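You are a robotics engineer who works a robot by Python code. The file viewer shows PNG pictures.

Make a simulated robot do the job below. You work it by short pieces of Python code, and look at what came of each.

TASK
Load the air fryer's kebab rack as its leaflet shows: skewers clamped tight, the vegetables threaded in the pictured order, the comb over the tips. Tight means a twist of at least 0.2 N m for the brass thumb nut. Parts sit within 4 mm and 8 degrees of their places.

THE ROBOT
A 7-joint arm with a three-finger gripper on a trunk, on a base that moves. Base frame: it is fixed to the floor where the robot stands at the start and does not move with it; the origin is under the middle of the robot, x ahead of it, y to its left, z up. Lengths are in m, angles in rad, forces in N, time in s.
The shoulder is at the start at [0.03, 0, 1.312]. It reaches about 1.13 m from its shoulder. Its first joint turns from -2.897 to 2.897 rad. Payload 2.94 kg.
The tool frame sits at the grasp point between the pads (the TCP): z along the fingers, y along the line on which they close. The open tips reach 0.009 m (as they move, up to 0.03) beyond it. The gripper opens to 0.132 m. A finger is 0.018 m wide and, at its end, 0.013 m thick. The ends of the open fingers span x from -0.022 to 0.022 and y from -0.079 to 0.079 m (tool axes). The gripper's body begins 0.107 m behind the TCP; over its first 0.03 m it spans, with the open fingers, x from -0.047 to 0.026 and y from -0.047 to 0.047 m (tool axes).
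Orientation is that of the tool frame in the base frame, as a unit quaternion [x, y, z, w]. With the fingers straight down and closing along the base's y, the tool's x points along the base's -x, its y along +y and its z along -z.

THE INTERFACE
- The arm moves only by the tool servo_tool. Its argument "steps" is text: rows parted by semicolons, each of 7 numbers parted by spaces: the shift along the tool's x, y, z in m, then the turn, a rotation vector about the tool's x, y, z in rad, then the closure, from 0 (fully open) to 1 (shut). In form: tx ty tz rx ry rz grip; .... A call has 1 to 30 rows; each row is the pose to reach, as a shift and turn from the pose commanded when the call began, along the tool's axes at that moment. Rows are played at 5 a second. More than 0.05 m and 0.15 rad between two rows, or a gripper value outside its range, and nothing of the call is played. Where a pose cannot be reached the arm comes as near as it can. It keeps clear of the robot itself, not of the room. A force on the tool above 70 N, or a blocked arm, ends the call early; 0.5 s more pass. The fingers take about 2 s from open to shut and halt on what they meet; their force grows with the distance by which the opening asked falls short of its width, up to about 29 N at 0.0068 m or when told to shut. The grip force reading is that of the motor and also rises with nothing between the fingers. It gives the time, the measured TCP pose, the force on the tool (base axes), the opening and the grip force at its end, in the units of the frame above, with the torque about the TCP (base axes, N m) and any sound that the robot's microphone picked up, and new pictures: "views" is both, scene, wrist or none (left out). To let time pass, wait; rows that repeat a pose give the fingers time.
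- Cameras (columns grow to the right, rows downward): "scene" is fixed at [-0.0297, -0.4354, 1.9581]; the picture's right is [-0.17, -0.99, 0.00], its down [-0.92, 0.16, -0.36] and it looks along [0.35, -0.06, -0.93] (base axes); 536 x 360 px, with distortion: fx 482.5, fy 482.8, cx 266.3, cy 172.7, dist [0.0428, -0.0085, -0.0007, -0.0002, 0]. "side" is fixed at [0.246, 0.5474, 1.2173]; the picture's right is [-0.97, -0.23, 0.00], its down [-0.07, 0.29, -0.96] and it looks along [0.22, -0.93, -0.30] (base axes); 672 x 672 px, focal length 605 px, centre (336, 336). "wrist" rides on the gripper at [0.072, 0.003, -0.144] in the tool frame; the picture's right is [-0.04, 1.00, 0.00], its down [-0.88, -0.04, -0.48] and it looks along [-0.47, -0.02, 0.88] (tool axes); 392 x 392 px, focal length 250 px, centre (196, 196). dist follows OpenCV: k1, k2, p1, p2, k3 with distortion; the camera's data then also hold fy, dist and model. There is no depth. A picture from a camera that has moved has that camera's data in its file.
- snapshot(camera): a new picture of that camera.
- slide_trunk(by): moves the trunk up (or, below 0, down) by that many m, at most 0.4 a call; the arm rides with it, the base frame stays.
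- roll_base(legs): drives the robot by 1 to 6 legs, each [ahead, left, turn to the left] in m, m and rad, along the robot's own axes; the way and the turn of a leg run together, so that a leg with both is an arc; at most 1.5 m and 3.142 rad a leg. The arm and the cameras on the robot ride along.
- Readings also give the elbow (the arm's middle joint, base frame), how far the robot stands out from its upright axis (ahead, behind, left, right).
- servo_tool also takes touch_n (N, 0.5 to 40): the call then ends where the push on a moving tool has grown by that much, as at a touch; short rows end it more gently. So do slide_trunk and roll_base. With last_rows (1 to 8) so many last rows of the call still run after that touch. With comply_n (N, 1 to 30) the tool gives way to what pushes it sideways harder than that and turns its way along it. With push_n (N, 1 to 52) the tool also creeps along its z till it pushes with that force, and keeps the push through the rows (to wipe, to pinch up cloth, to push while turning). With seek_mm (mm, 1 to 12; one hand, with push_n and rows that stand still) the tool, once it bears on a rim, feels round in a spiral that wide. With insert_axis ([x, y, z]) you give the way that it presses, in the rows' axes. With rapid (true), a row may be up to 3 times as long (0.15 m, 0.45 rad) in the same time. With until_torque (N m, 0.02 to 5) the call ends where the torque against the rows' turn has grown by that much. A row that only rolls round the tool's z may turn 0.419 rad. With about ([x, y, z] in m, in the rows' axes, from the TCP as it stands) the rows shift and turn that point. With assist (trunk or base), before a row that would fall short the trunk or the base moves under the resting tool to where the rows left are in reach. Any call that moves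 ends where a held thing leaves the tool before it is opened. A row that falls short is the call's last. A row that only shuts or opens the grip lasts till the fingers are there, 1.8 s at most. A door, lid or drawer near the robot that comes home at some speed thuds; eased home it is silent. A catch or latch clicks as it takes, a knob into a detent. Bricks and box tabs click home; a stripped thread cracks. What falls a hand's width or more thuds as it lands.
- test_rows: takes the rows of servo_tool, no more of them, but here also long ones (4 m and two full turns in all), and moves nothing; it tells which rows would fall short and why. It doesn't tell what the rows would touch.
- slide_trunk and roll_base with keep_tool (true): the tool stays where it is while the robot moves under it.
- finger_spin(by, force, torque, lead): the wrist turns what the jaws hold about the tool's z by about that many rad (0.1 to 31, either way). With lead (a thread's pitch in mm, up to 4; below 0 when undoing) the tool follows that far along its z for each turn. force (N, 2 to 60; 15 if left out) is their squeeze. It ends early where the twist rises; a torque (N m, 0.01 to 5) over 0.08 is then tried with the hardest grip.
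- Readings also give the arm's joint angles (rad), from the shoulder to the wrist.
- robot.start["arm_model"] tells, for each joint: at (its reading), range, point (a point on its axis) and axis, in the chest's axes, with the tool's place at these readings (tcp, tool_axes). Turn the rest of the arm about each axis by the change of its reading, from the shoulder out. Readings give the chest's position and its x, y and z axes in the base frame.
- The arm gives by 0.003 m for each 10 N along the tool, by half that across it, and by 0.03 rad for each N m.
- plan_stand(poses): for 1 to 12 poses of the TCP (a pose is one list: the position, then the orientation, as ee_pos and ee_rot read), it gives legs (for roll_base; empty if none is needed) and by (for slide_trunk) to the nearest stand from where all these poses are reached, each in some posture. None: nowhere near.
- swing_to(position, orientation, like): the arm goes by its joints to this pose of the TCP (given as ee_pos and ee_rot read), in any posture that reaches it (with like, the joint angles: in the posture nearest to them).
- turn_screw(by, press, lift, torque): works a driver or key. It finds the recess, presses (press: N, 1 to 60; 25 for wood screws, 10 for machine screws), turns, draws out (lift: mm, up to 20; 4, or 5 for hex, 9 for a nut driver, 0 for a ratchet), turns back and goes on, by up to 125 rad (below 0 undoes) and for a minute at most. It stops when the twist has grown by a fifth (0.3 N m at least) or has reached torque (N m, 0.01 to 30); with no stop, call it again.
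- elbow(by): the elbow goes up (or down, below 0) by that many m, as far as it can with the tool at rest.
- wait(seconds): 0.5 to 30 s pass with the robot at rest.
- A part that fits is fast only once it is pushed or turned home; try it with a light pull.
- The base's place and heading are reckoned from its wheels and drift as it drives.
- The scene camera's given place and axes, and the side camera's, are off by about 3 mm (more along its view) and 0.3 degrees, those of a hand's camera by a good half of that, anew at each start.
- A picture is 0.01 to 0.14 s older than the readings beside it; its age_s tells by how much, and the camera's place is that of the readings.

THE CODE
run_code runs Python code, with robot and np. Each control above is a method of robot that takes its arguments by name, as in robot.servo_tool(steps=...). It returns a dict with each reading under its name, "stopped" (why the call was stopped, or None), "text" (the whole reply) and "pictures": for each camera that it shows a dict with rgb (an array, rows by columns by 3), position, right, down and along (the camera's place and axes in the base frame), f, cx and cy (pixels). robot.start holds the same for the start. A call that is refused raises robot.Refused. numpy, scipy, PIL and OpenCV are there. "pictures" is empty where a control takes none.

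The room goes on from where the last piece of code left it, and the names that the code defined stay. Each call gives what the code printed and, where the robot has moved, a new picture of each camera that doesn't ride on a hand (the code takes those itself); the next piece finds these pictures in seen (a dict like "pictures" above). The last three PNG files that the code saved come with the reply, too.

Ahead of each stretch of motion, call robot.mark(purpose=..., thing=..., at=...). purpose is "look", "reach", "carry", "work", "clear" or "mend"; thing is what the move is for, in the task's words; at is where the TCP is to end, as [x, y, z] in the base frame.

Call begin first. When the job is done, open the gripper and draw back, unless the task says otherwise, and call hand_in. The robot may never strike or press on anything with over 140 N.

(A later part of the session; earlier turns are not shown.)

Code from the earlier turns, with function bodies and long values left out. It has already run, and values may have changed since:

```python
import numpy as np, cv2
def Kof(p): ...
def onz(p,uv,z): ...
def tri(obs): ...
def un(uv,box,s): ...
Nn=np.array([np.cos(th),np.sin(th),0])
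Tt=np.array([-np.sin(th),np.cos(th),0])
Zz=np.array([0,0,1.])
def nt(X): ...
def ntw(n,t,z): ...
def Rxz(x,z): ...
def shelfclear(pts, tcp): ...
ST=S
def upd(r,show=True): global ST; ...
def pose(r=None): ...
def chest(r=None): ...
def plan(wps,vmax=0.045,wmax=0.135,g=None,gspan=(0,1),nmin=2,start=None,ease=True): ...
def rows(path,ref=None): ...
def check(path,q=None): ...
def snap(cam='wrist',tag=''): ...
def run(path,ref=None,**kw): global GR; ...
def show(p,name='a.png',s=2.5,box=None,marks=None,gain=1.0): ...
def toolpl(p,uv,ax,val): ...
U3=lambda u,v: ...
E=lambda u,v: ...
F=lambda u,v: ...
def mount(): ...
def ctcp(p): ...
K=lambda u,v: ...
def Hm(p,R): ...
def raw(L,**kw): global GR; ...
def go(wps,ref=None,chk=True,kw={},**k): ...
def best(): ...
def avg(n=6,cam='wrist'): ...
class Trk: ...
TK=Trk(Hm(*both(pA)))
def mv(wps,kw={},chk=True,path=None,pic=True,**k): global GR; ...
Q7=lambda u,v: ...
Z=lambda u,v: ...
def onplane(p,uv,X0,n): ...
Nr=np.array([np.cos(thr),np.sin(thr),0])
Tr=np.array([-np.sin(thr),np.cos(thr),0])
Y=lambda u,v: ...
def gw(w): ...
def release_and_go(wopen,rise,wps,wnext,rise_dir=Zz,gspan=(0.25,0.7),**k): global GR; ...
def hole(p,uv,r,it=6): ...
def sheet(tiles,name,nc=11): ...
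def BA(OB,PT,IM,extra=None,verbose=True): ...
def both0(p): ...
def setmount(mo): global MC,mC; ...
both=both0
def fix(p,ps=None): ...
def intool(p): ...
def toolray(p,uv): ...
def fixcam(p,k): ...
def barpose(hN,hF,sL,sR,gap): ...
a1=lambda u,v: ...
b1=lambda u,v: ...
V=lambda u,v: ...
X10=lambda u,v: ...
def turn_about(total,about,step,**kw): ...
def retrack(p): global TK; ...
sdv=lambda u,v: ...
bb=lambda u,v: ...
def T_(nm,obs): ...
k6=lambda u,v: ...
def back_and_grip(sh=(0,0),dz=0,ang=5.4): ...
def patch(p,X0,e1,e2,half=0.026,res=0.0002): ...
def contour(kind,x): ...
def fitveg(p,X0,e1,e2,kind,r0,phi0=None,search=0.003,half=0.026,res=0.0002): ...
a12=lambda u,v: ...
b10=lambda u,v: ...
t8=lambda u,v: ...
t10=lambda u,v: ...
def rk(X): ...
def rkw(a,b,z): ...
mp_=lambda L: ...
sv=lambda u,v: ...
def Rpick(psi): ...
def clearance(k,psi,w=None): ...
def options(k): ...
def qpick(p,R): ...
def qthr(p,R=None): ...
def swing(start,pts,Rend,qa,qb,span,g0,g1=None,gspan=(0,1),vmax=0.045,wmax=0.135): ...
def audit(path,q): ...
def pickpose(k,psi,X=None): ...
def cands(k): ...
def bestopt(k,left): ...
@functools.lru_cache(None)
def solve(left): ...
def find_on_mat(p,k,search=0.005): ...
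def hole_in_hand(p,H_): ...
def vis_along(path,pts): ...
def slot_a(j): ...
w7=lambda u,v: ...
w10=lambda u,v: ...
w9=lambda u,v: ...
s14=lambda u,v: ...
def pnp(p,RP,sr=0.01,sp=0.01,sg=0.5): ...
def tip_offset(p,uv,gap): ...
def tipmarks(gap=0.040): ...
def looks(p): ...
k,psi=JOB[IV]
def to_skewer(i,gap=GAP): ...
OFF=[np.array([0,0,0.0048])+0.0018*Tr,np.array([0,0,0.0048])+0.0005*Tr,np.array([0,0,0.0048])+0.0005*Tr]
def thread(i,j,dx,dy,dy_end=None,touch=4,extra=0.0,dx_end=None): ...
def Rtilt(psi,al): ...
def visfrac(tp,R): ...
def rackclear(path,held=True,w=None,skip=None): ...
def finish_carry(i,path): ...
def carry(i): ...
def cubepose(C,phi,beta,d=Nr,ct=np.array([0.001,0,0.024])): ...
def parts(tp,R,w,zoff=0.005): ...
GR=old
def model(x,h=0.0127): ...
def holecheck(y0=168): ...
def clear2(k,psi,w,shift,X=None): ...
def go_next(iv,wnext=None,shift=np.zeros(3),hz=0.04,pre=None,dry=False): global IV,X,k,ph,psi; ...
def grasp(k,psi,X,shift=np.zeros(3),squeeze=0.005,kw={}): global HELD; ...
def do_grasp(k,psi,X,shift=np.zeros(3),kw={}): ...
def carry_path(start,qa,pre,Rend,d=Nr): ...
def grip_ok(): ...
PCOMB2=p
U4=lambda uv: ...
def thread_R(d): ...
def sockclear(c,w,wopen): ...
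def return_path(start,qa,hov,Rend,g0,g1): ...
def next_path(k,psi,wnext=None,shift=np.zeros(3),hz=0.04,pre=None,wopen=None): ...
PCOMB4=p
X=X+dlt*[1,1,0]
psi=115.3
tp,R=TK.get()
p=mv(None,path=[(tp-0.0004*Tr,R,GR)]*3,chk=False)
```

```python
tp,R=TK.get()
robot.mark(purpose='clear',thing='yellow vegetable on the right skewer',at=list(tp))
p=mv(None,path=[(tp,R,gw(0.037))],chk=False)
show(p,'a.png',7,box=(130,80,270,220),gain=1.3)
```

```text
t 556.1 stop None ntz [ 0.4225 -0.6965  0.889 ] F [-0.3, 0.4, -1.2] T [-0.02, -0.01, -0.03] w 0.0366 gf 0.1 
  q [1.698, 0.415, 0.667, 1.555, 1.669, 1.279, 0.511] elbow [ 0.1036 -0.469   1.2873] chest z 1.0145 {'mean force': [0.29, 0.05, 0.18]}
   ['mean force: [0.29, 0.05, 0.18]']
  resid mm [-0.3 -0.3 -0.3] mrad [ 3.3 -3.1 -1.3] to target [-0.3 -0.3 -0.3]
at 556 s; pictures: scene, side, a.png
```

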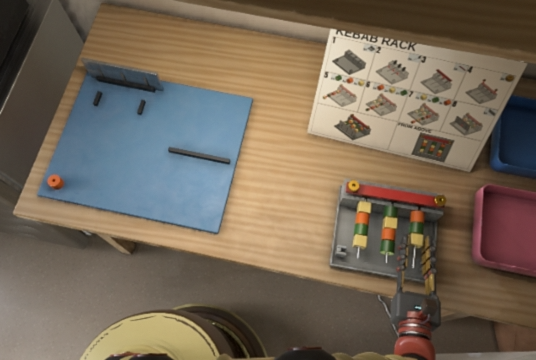

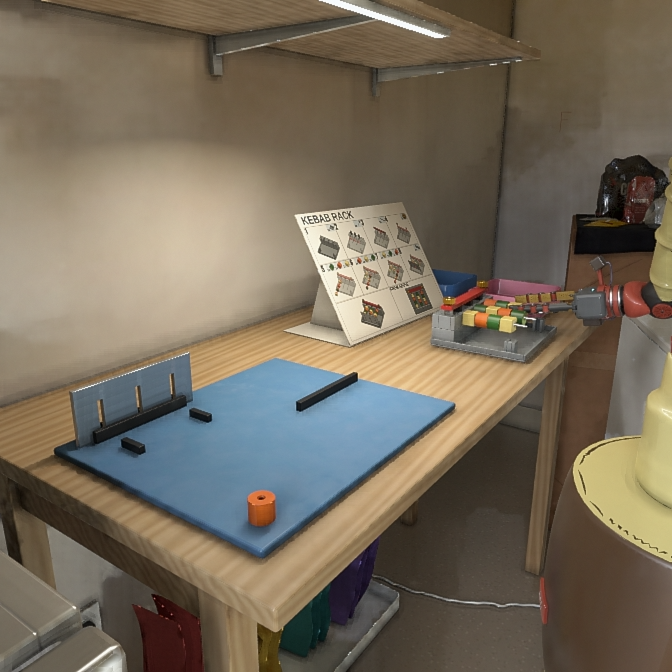

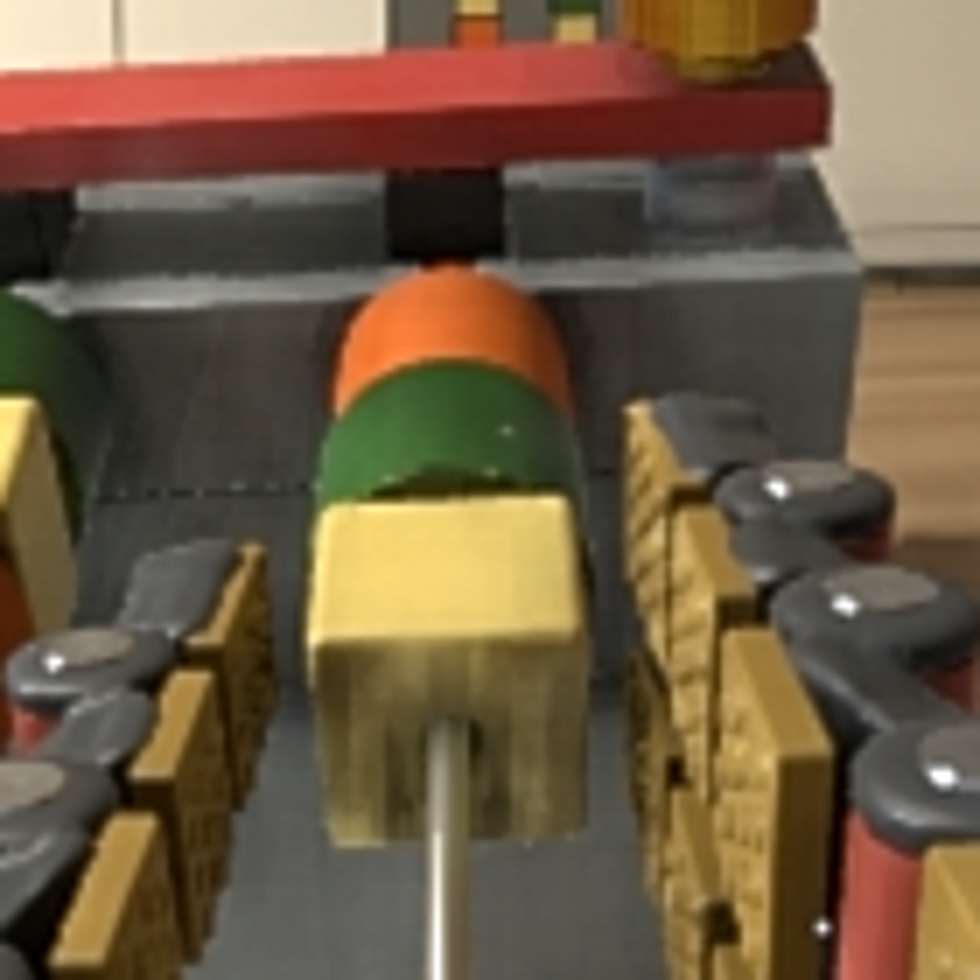

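```python
p=go_next(11)
```

```text
rows 26 shelf 0.168 ikerr 0.0 qend [-0.45  0.16  0.46  1.62 -0.22  1.01  2.17] maxdq [0.15 0.05 0.05 0.06 0.15 0.06 0.11]
  wrist dist min 0.527 wrist z min 0.967 qmin [-0.45 -0.02  0.42  1.45 -0.22  1.01  0.55] qmax [1.72 0.42 0.65 1.78 1.65 1.54 2.17]
  low z [0.882 0.917 0.922 0.926 0.93  0.933 0.936 0.938 0.94  0.941 0.942 0.943 0.943 0.943 0.943 0.943 0.942 0.941 0.939 0.937 0.932 0.925 0.916 0.906 0.882 0.869]
rack [0.    0.02  0.022 0.026 0.036 0.033 0.041 0.04  0.061 0.089 0.09  0.09  0.09  0.09 ]
every row is in reach clear {'floor': np.float64(0.0027)}
t 562.5 stop None ntz [0.4212 0.175  0.9078] F [0.4, 0.0, 0.4] T [0.0, 0.03, 0.01] w 0.0419 gf 0.0 
  q [-0.447, 0.145, 0.457, 1.637, -0.225, 1.007, 2.173] elbow [ 0.1605 -0.0297  1.3961] chest z 1.0148 {}
  resid mm [-1.6 -0.7 -0. ] mrad [-3.5 -1.4 -1.1] to target [-1.6 -0.7 -0. ]
  found o_nearleft [0.4238 0.173  0.858 ] moved [-0.3  0.8  0. ] dia 0.0294 ang
at 563 s; pictures: scene, side, a.png, b.png, c.png
```

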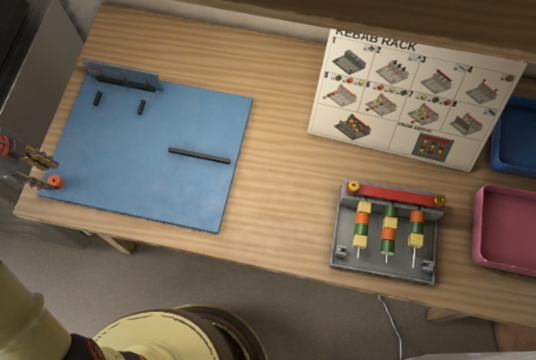

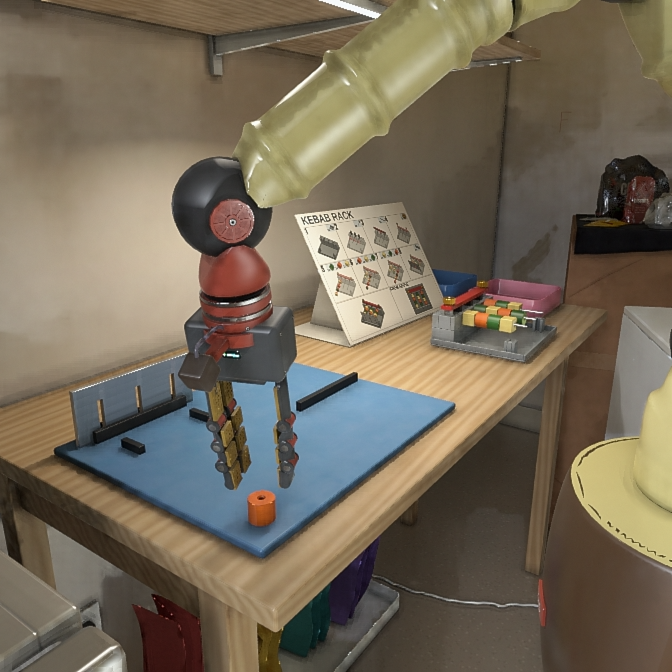

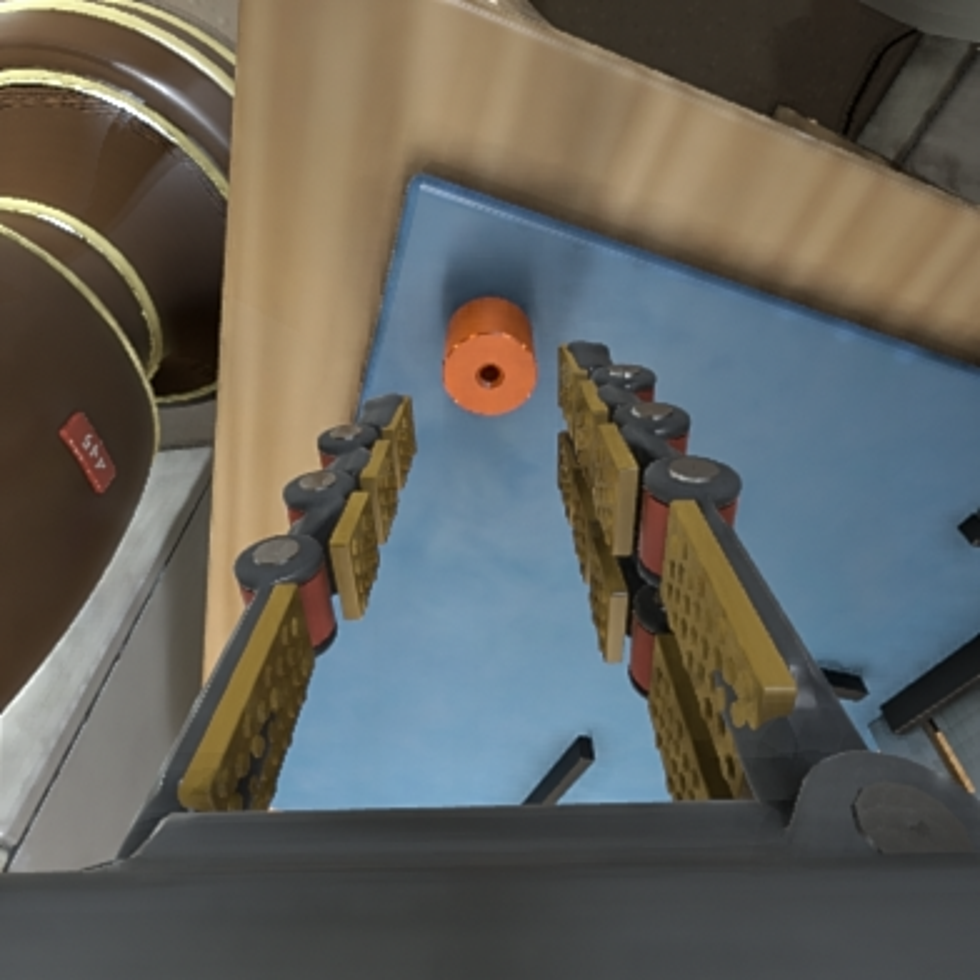

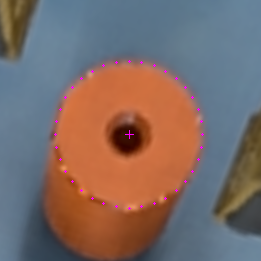

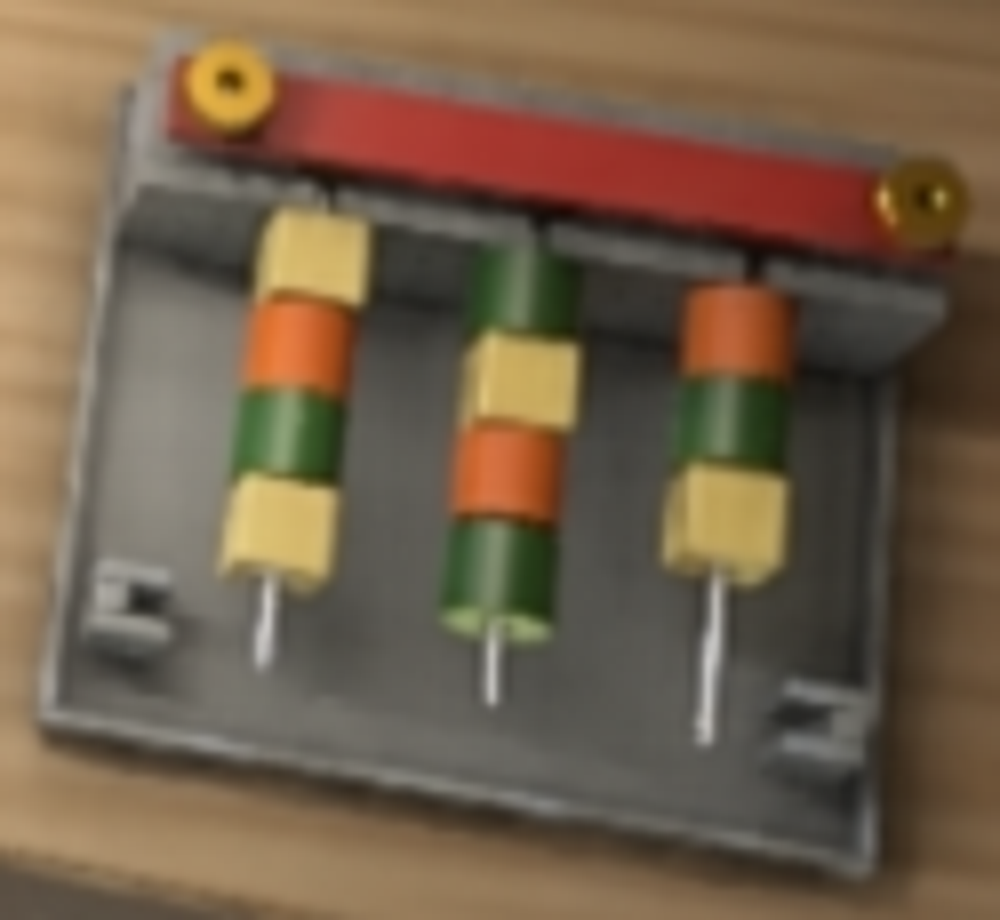

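```python
dlt=TK.get()[0]-both(p)[0];print(nt(dlt));X=X+dlt*[1,1,0]
p=do_grasp(k,psi,X)
show(intool(p),'c.png',7,box=(140,70,280,210),marks=np.array([HELD['c']]))
print(grip_ok())
if grip_ok():
    ROLL=np.radians(-12)
    OFF[2]=np.array([0,0,0.0047])+0.0015*Tr
    p=carry(2)
    if p is not None:show(p,'b.png',4,box=(10,30,260,230))
```

```text
[ 0.0009  0.0006 -0.    ]
t 565.2 stop None ntz [0.4243 0.1774 0.8672] F [-0.4, 0.7, 0.5] T [0.04, -0.04, 0.0] w 0.0289 gf 13.4 
  q [-0.443, 0.185, 0.496, 1.637, -0.23, 0.929, 2.187] elbow [ 0.176  -0.0155  1.3831] chest z 1.0148 {}
  resid mm [ 0.9 -0.9 -1.7] mrad [-0.4  1.9 -3.5] to target [ 0.9 -0.9 -1.7]
  in hand: top centre [-0.0022  0.0005  0.0101] axis [0.208  0.0011 0.9781] dia 0.0284 ph 0.034
fit [-0.0022  0.0005  0.0101] hole [-0.0026  0.0007  0.0102]
True
rows 29 shelf 0.171 ikerr 0.0 qend [1.9  0.39 0.71 1.58 1.54 1.36 0.27] maxdq [0.15 0.09 0.04 0.08 0.12 0.1  0.1 ]
  wrist dist min 0.493 wrist z min 0.94 qmin [-0.44 -0.02  0.4   1.58 -0.22  0.97  0.27] qmax [1.93 0.39 0.71 1.79 1.54 1.48 2.17]
  low z [0.851 0.884 0.898 0.911 0.922 0.928 0.931 0.934 0.936 0.937 0.938 0.938 0.938 0.937 0.936 0.935 0.934 0.933 0.931 0.929 0.926 0.923 0.919 0.914 0.894 0.865 0.853 0.853 0.853]
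rack [0.09  0.09  0.09  0.09  0.09  0.09  0.09  0.09  0.09  0.09  0.09  0.09  0.09  0.09  0.09  0.09  0.09  0.09  0.072 0.053 0.046 0.05  0.05  0.048 0.049 0.043 0.037 0.032 0.03 ]
every row is in reach
t 572.3 stop None ntz [ 0.3104 -0.695   0.8867] F [-0.3, 0.7, -0.8] T [0.02, 0.02, -0.01] w 0.0289 gf 13.2 
  q [1.901, 0.36, 0.714, 1.607, 1.541, 1.36, 0.251] elbow [ 0.04   -0.4652  1.2964] chest z 1.0148 {}
  resid mm [0.2 0.5 0.9] mrad [-1.3 -0.5  0.9] to target [0.2 0.5 0.9]
tk [-0.1898 -0.0594  0.882 ] axis [ 1.     -0.006  -0.0001]
meas [-0.1896 -0.059   0.8826] axis [ 1.     -0.0051  0.0005]
[array([446.3, 883.2]), array([446.2, 491.3]), array([446.2, 278.5]), array([446.1, 121.8])]
at 572 s; pictures: scene, side, c.png, a.png, b.png
```

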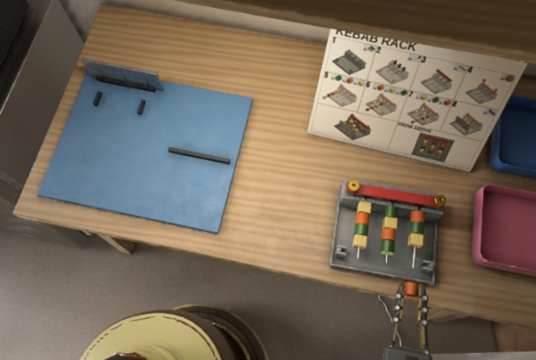

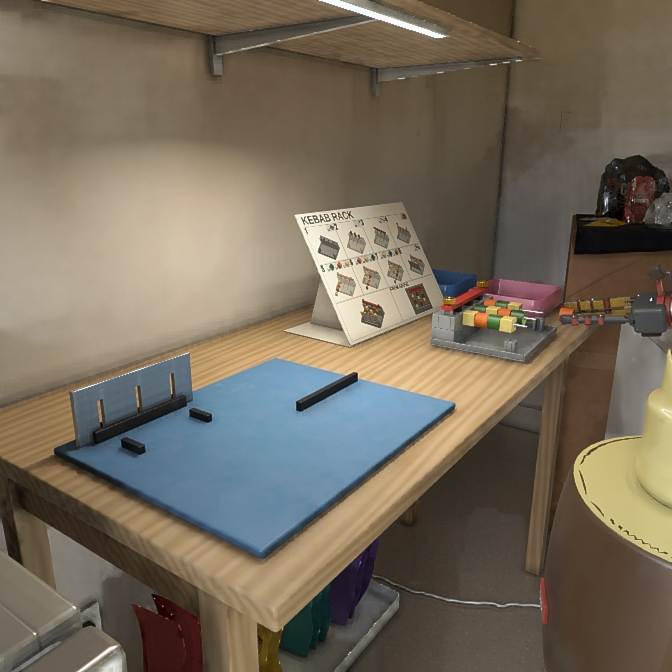

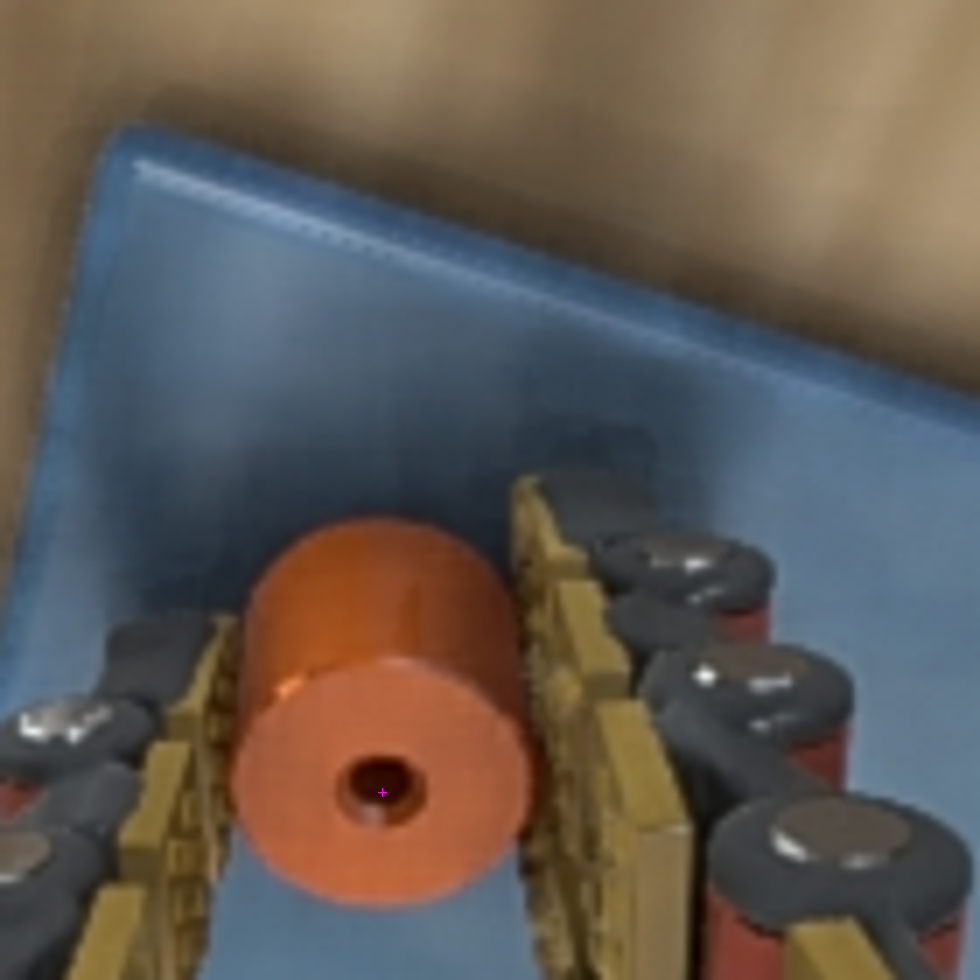

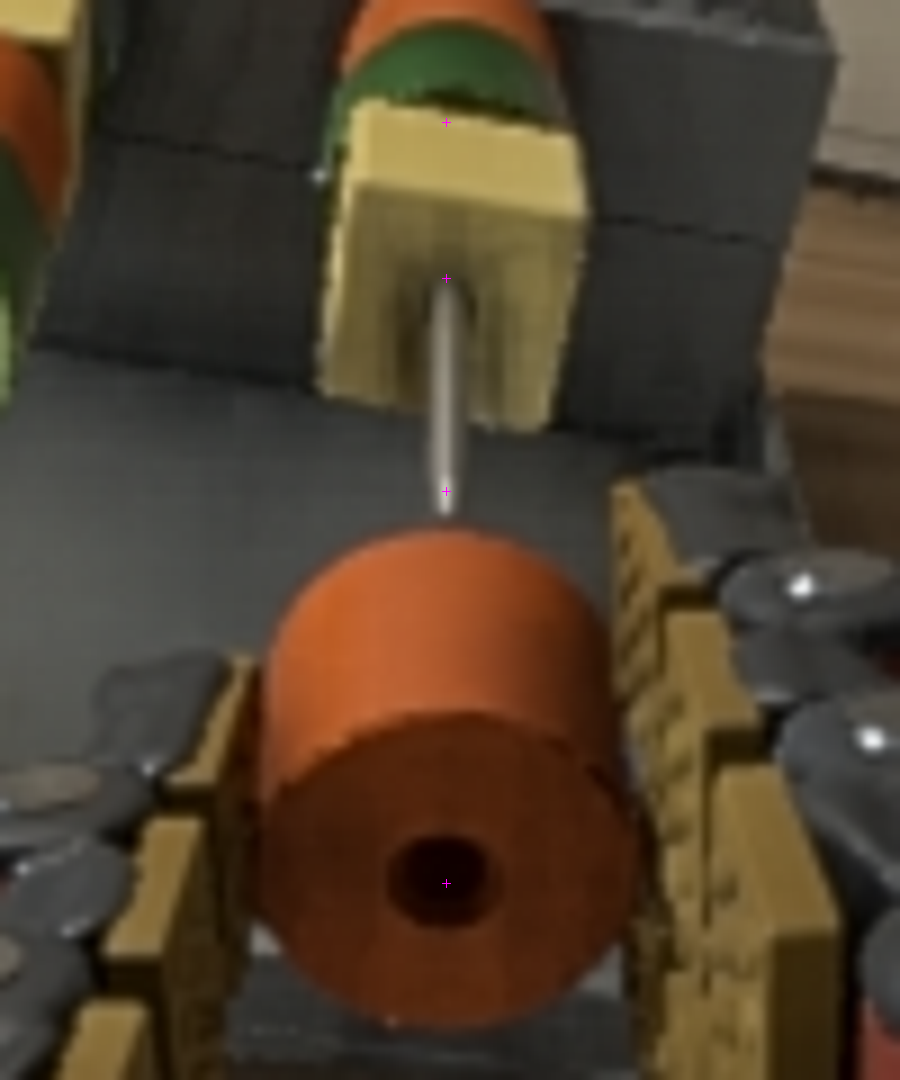

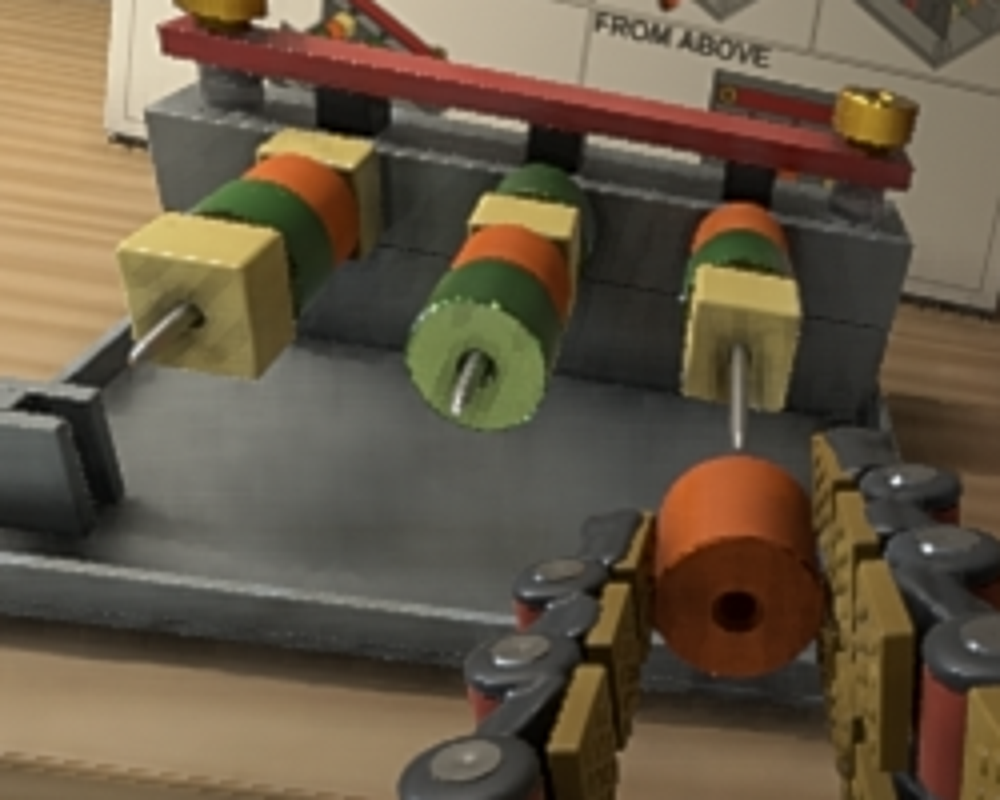

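```python
p=thread(2,3,-0.0013,0.0001,0.0021,dx_end=-0.0015)
LOAD=[4,4,4]
looks(p)
```

```text
t 576.4 stop None ntz [ 0.3972 -0.6987  0.8856] F [0.3, 0.1, 0.0] T [0.01, -0.02, 0.05] w 0.0289 gf 12.9 
  q [1.738, 0.38, 0.707, 1.576, 1.682, 1.285, 0.267] elbow [ 0.0869 -0.4655  1.293 ] chest z 1.0152 {}
  resid mm [ 0.1 -0.5  0.5] mrad [-1.4 -0.5 -0. ] to target [ 0.1 -0.5  0.5]
  rows 11 centre tk [-0.1167 -0.0623  0.8811] meas [-0.1166 -0.0628  0.8815] slot -0.1162
at 576 s; pictures: scene, side, a.png, b.png, c.png
```

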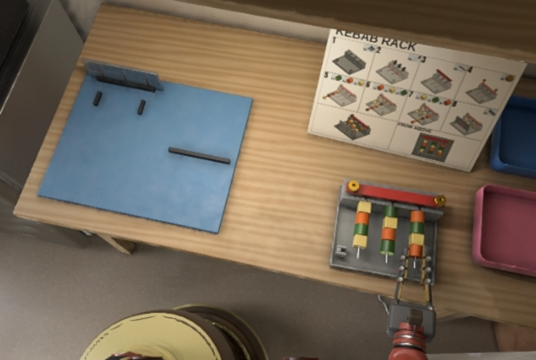

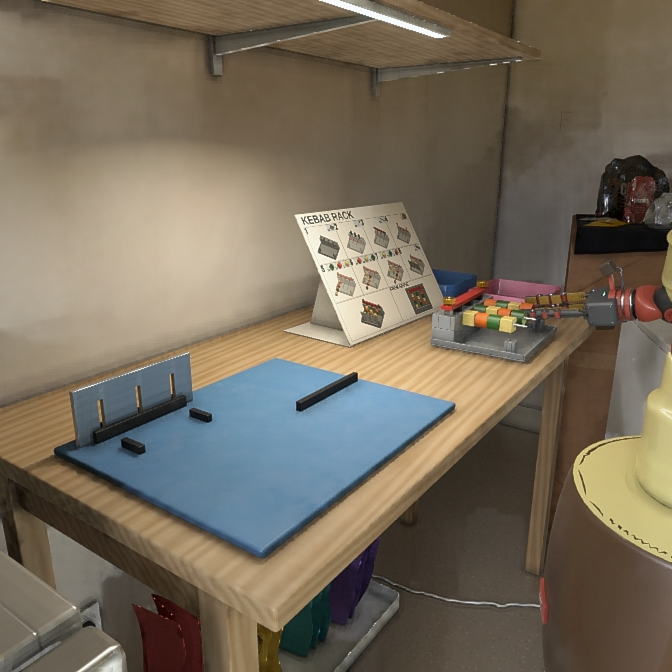

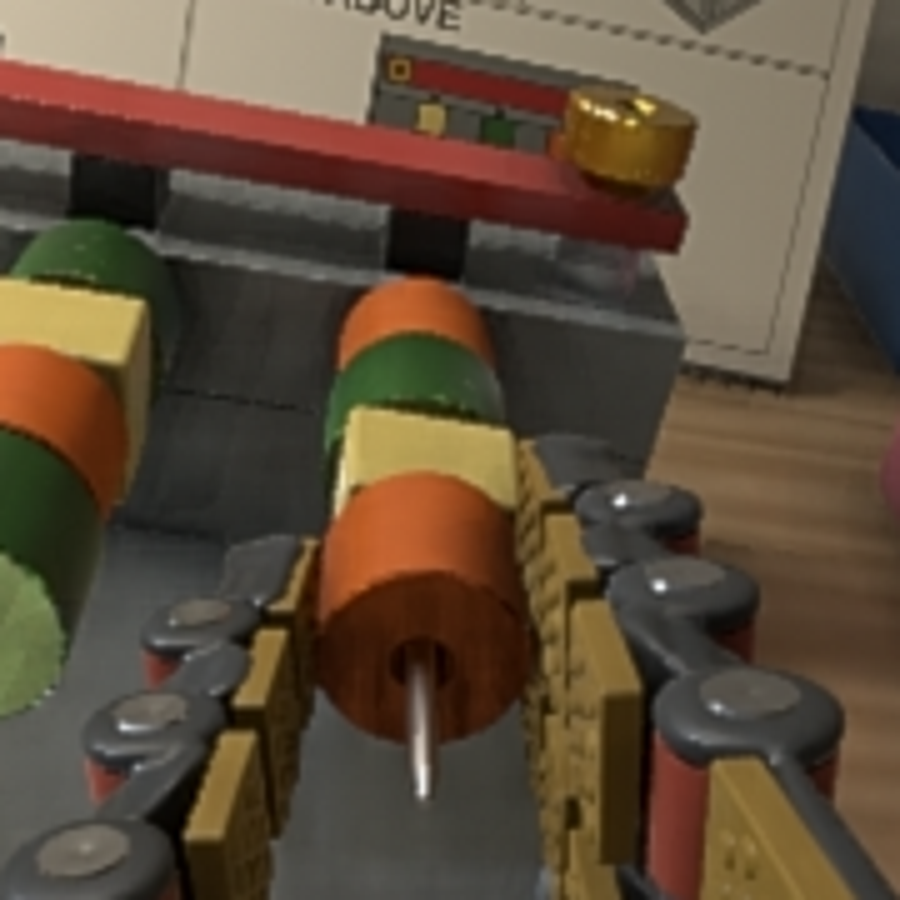

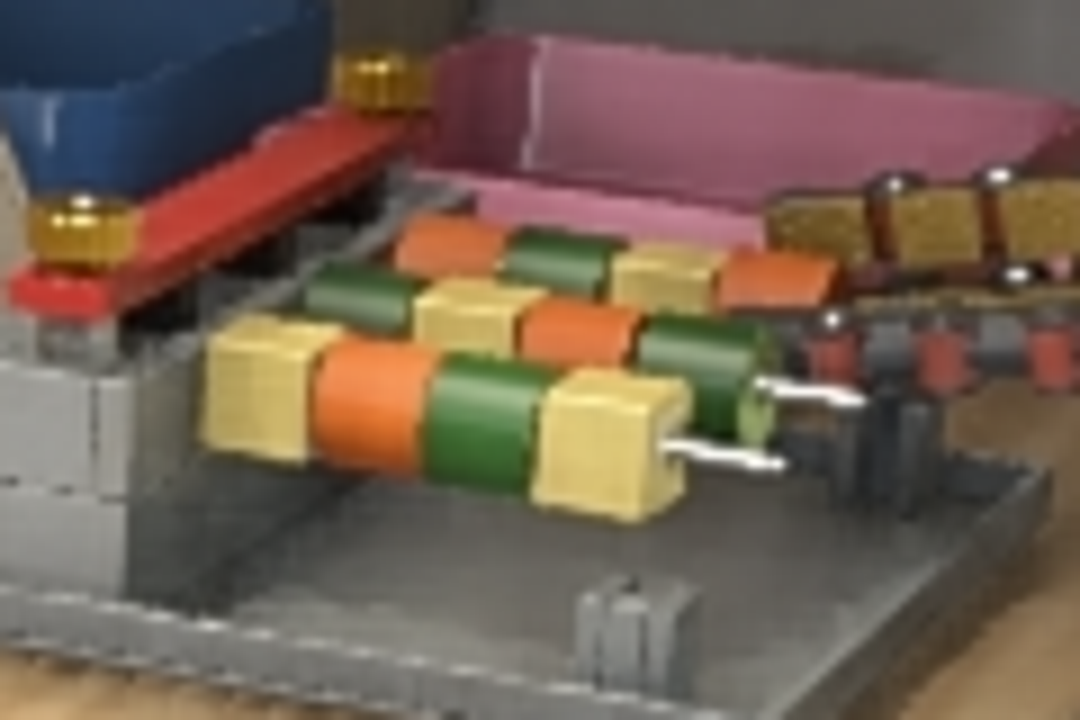

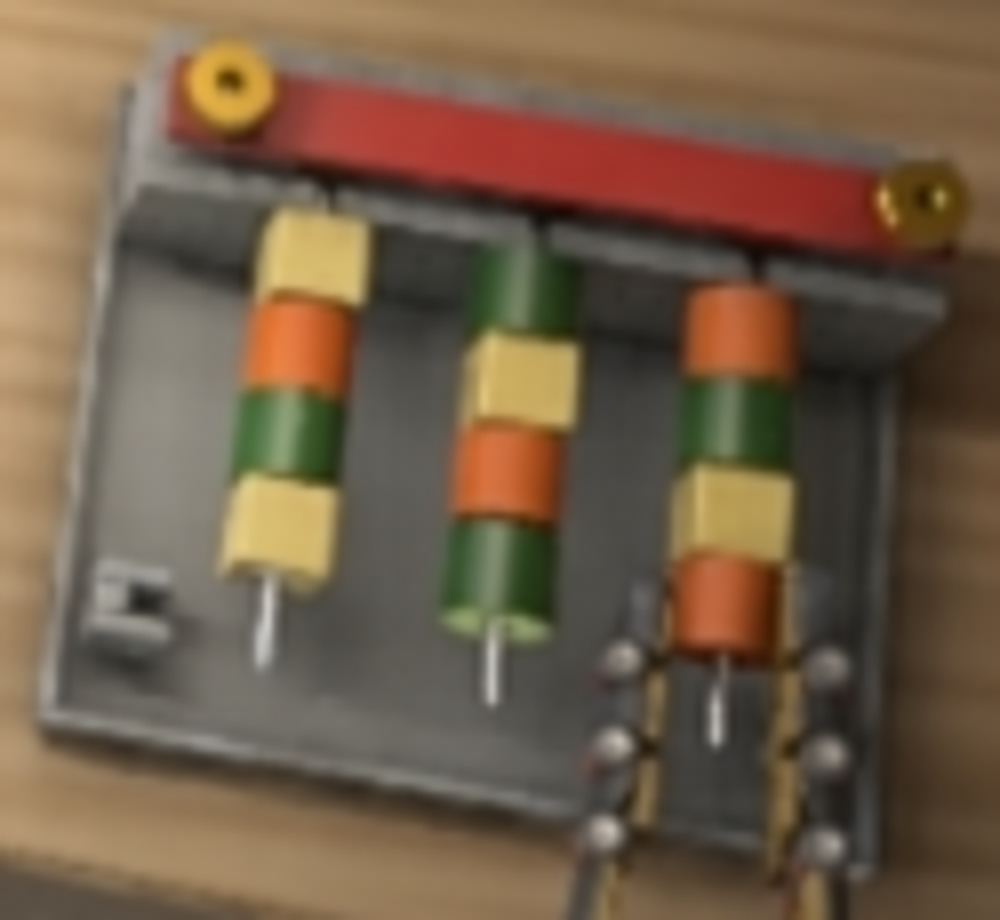

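```python
show(PCOMB2,'a.png',6,box=(250,60,392,220),gain=2.0)
show(PCOMB4,'b.png',7,box=(280,150,392,290),gain=1.5)
psd=fixcam(avg(12,'side'),'sd');show(psd,'c.png',7,box=(60,340,205,460))
```

```text
at 576 s; pictures: a.png, b.png, c.png
```

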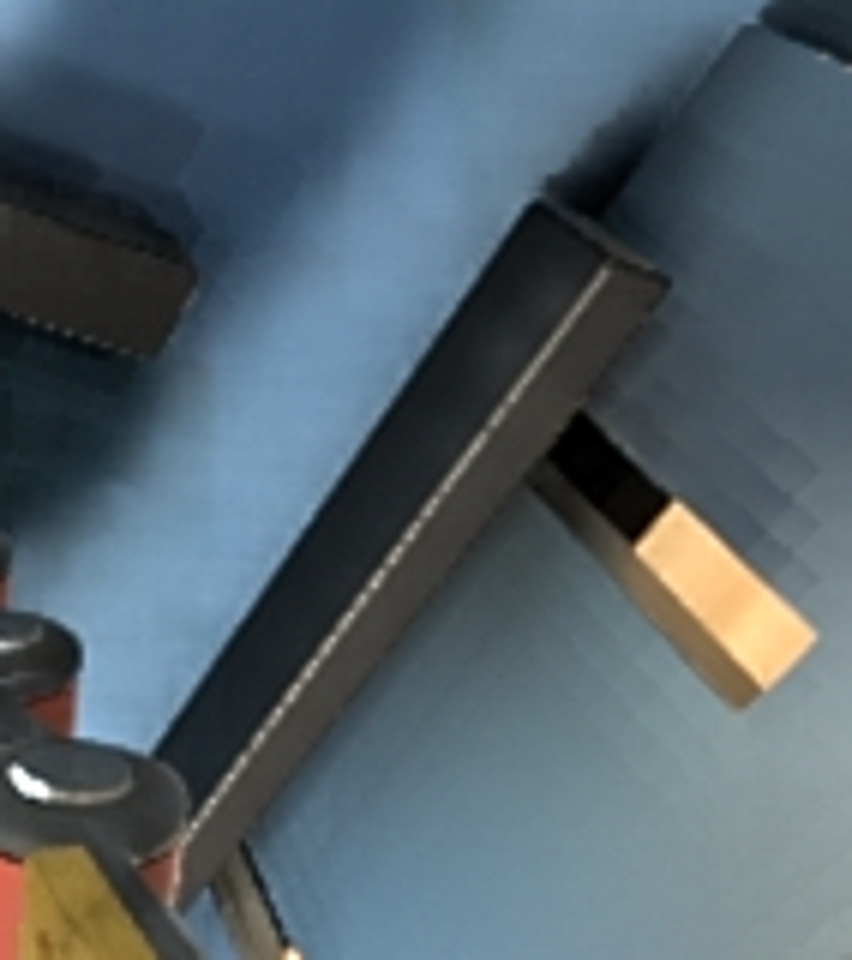

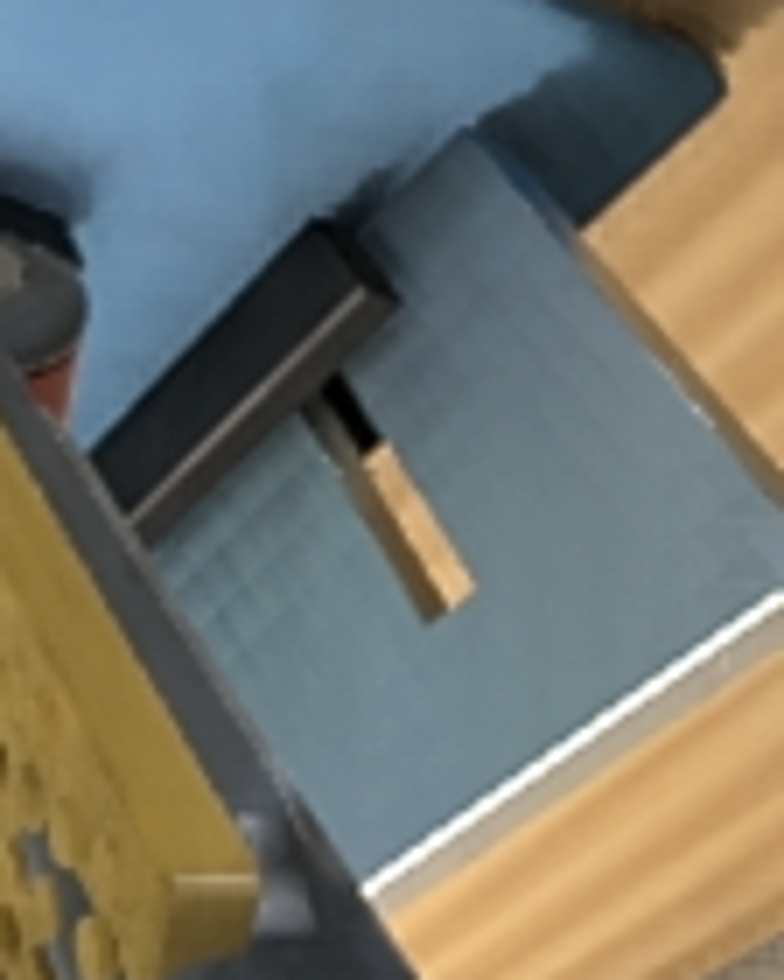

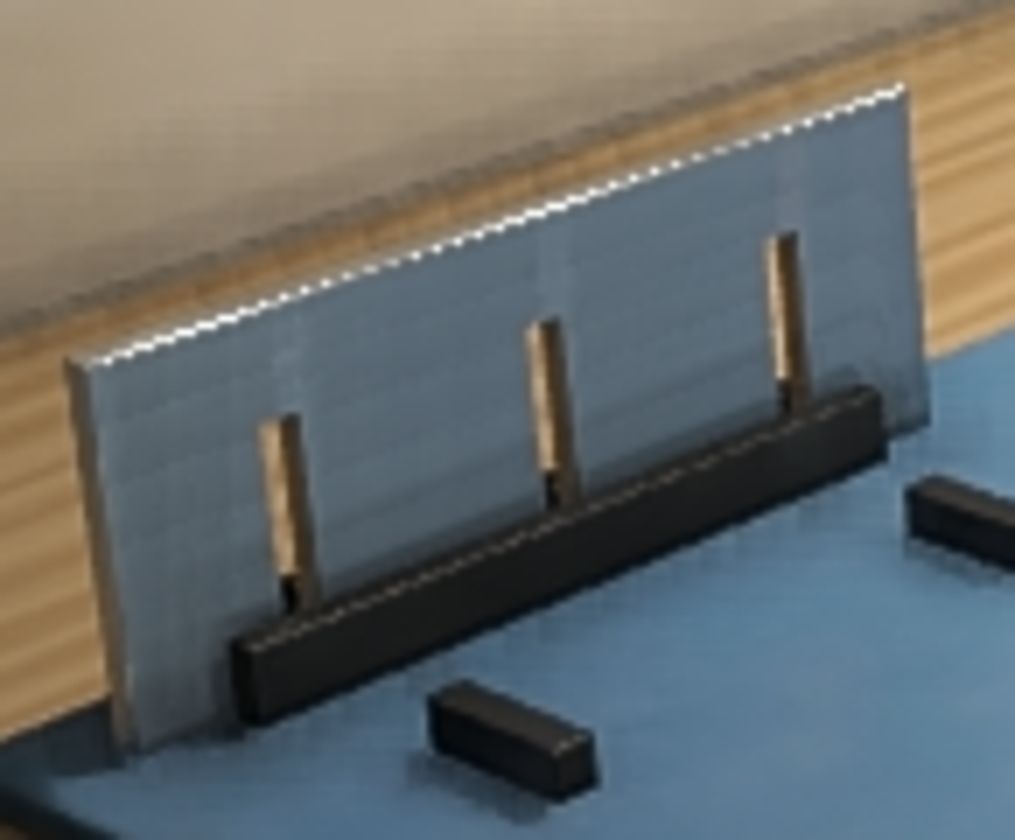

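```python
f2=fix(PCOMB2);f4=fix(PCOMB4)
A=lambda uv:un(uv,(250,60),6);B=lambda uv:un(uv,(280,150),7);C_=lambda uv:un(uv,(60,340),7)
for nm,obs_ in [('slot top left',[(f2,A((818,636))),(f4,B((477,592))),(psd,C_((259,424)))]),('slot top right',[(f2,A((741,711))),(f4,B((429,624))),(psd,C_((299,412)))]),('bottom left',[(f2,A((752,22))),(f4,B((465,128))),(psd,C_((136,757)))])]:
    X_,e_=tri(obs_);print(nm,nt(X_).round(4),np.round(e_,4))
for nm,pf_,U,pts in [('f2',f2,A,[(818,636),(741,711),(580,410),(524,478),(752,22)]),('f4',f4,B,[(477,592),(429,624),(340,372),(300,410),(465,128),(362,890),(784,590)]),('sd',psd,C_,[(259,424),(299,412),(526,326),(559,317),(766,238),(797,231),(90,366),(905,86),(136,757),(930,424)])]:
    print(nm,[nt(onplane(pf_,U(uv),ntw(0.7305,0,0),Nn)).round(4)[1:].tolist() for uv in pts])
# thickness from the top face
a_=onplane(f4,B((362,890)),ntw(0.7305,0,0),Nn);print(nt(onz(f4,B((385,915)),a_[2])),nt(a_))
a_=onplane(psd,C_((90,366)),ntw(0.7305,0,0),Nn);print(nt(onz(psd,C_((66,358)),a_[2])),nt(a_))
```

```text
slot top left [0.7307 0.1578 0.8902] [0.0005 0.0009 0.0005]
slot top right [0.7304 0.1497 0.8897] [0.0005 0.0006 0.0007]
bottom left [0.7319 0.1913 0.8324] [0.0005 0.0008 0.0004]
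f2 [[0.1583, 0.89], [0.1502, 0.8897], [0.158, 0.8489], [0.1498, 0.8483], [0.1918, 0.8342]]
f4 [[0.1575, 0.8912], [0.1498, 0.8904], [0.1573, 0.85], [0.1491, 0.8499], [0.1911, 0.8344], [0.1239, 0.9136], [0.1862, 0.914]]
sd [[0.1579, 0.8897], [0.1491, 0.8891], [0.0956, 0.8894], [0.0874, 0.8886], [0.0328, 0.889], [0.0243, 0.8879], [0.1905, 0.913], [-0.0091, 0.9121], [0.1922, 0.8329], [-0.0088, 0.8304]]
[0.7375 0.1204 0.9136] [0.7305 0.1239 0.9136]
[0.7377 0.1908 0.913 ] [0.7305 0.1905 0.913 ]
at 576 s; pictures: none, as the robot has not moved
```

```python
Rc=Rxz(Tt,-Zz);CG=ntw(0.7338,0.091,0.931);hov=CG+[0,0,0.028]
tp,R=TK.get();g0=gw(ST['width']+0.0085);u=np.cos(ROLL/2)*Zz-np.sin(ROLL/2)*Tr
pts=[tp+0.056*u-0.012*Nr,ntw(0.56,-0.30,0.985),hov+[0,0,0.014]-0.05*Tt-0.008*Nn,hov]
path=[(tp,R,g0)]+swing((tp,R),pts,Rc,np.array(ST['joint angles']),qpick(hov,Rc),(0.9,2.9),g0,gw(0.024),(0.3,0.7))
Q=audit(path,ST['joint angles']);print('rack',rackclear([(a-[0,0,0.005],b,c) for a,b,c in path[:14]],held=False))
for (p_,R_,g_) in path: print(nt(p_).round(3),(R_[:,2]@np.array([Nn,Tt,Zz]).T).round(2),round(g_,3))
print(robot.test_rows(steps=rows(path,TK.get()))['text'])
Rs=Rxz(Tr,-Zz)
p2=plan([(CG+[0,0,0.03],Rc),(ntw(0.55,-0.2,0.99),None),(rkw(-0.1388,0.05,1.0),Rs),(rkw(-0.1388,0,0.995),Rs),(rkw(-0.1388,0,0.925),Rs)],start=(CG,Rc))
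Q2=audit(p2,Q[-1])
```

```text
rows 26 shelf 0.101 ikerr 0.0 qend [ 0.01  0.7   0.19  0.94 -0.    1.31  1.93] maxdq [0.11 0.07 0.04 0.07 0.14 0.05 0.09]
  wrist dist min 0.529 wrist z min 0.94 qmin [ 0.01  0.27  0.19  0.94 -0.    1.26  0.27] qmax [1.76 0.7  0.71 1.62 1.68 1.48 1.93]
  low z [0.852 0.873 0.909 0.921 0.929 0.934 0.938 0.94  0.943 0.944 0.944 0.944 0.944 0.944 0.943 0.942 0.942 0.941 0.942 0.942 0.941 0.939 0.936 0.933 0.924 0.919]
rack [0.    0.    0.021 0.023 0.031 0.036 0.038 0.041 0.04  0.034 0.05  0.074 0.085 0.09 ]
[ 0.397 -0.697  0.885] [ 0.98 -0.03 -0.2 ] 0.717
[ 0.392 -0.697  0.906] [ 0.98 -0.03 -0.2 ] 0.717
[ 0.385 -0.692  0.941] [ 0.98  0.   -0.21] 0.717
[ 0.387 -0.682  0.949] [ 0.96  0.13 -0.24] 0.717
[ 0.393 -0.666  0.955] [ 0.93  0.25 -0.27] 0.717
[ 0.403 -0.642  0.961] [ 0.88  0.36 -0.3 ] 0.717
[ 0.415 -0.613  0.967] [ 0.82  0.46 -0.34] 0.717
[ 0.431 -0.578  0.971] [ 0.74  0.56 -0.38] 0.717
[ 0.448 -0.54   0.975] [ 0.65  0.63 -0.43] 0.722
[ 0.466 -0.501  0.978] [ 0.55  0.68 -0.48] 0.733
[ 0.484 -0.462  0.981] [ 0.46  0.71 -0.53] 0.743
[ 0.503 -0.423  0.982] [ 0.36  0.73 -0.57] 0.753
[ 0.521 -0.384  0.984] [ 0.27  0.73 -0.62] 0.763
[ 0.539 -0.345  0.985] [ 0.17  0.72 -0.67] 0.773
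[ 0.557 -0.306  0.985] [ 0.08  0.68 -0.73] 0.783
[ 0.576 -0.267  0.985] [-0.    0.62 -0.78] 0.793
[ 0.597 -0.229  0.985] [-0.07  0.55 -0.83] 0.803
[ 0.618 -0.192  0.984] [-0.11  0.46 -0.88] 0.814
[ 0.64  -0.154  0.983] [-0.14  0.37 -0.92] 0.819
[ 0.661 -0.117  0.982] [-0.14  0.27 -0.95] 0.819
[ 0.681 -0.079  0.98 ] [-0.11  0.18 -0.98] 0.819
[ 0.699 -0.04   0.978] [-0.07  0.09 -0.99] 0.819
[0.715 0.    0.976] [-0.01  0.01 -1.  ] 0.819
[0.726 0.042 0.973] [ 0. -0. -1.] 0.819
[0.732 0.077 0.964] [ 0. -0. -1.] 0.819
[0.734 0.091 0.959] [ 0. -0. -1.] 0.819
every row is in reach
rows 22 shelf 0.104 ikerr 0.0 qend [ 1.27  0.25  0.42  1.48 -0.    0.99  0.65] maxdq [0.09 0.11 0.04 0.12 0.   0.07 0.09]
  wrist dist min 0.537 wrist z min 1.193 qmin [ 0.01 -0.08  0.2   0.94 -0.    0.99  0.65] qmax [ 1.27  0.7   0.42  1.75 -0.    1.3   1.93]
  low z [0.913 0.934 0.939 0.942 0.944 0.946 0.947 0.949 0.95  0.952 0.953 0.955 0.956 0.957 0.958 0.959 0.96  0.96  0.959 0.938 0.901 0.885]
at 576 s; pictures: scene, side
```

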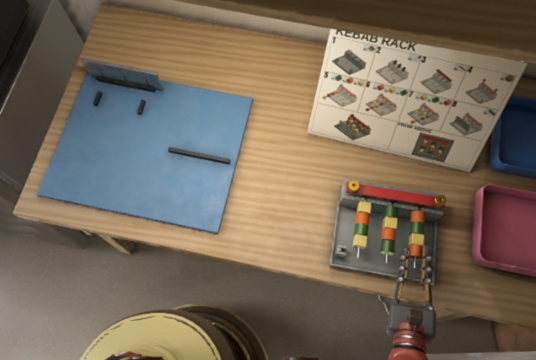

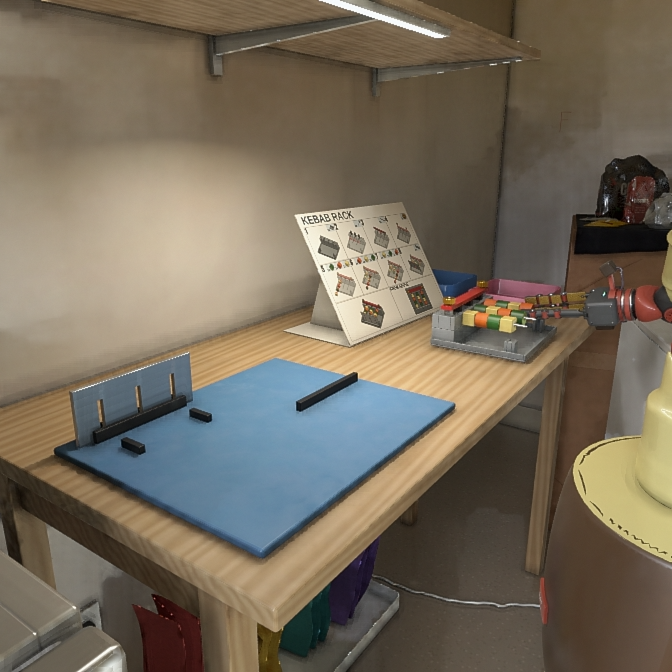

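```python
robot.mark(purpose='reach',thing='comb',at=list(hov))
p=mv(None,path=path,chk=False);PH=p
M=np.array([ntw(n_,t_,0.9125) for n_ in (0.7305,0.7372) for t_ in (-0.009,0.05,0.091,0.15,0.191)])
show(fix(p),'a.png',2.5,marks=M)
show(fix(p),'b.png',7,box=(130,100,270,240),marks=M)
psc=fixcam(avg(8,'scene'),'sc');show(psc,'c.png',8,box=(325,175,450,290))
```

```text
t 583.1 stop None ntz [0.7348 0.0916 0.9605] F [0.0, -0.4, 0.7] T [0.01, 0.01, -0.02] w 0.0249 gf 0.1 
  q [0.016, 0.67, 0.202, 0.965, 0.002, 1.297, 1.922] elbow [ 0.3424 -0.0558  1.3049] chest z 1.0154 {}
  resid mm [0.8 0.4 1.3] mrad [0.1 0.4 3. ] to target [0.8 0.4 1.3]
at 583 s; pictures: scene, side, a.png, b.png, c.png
```

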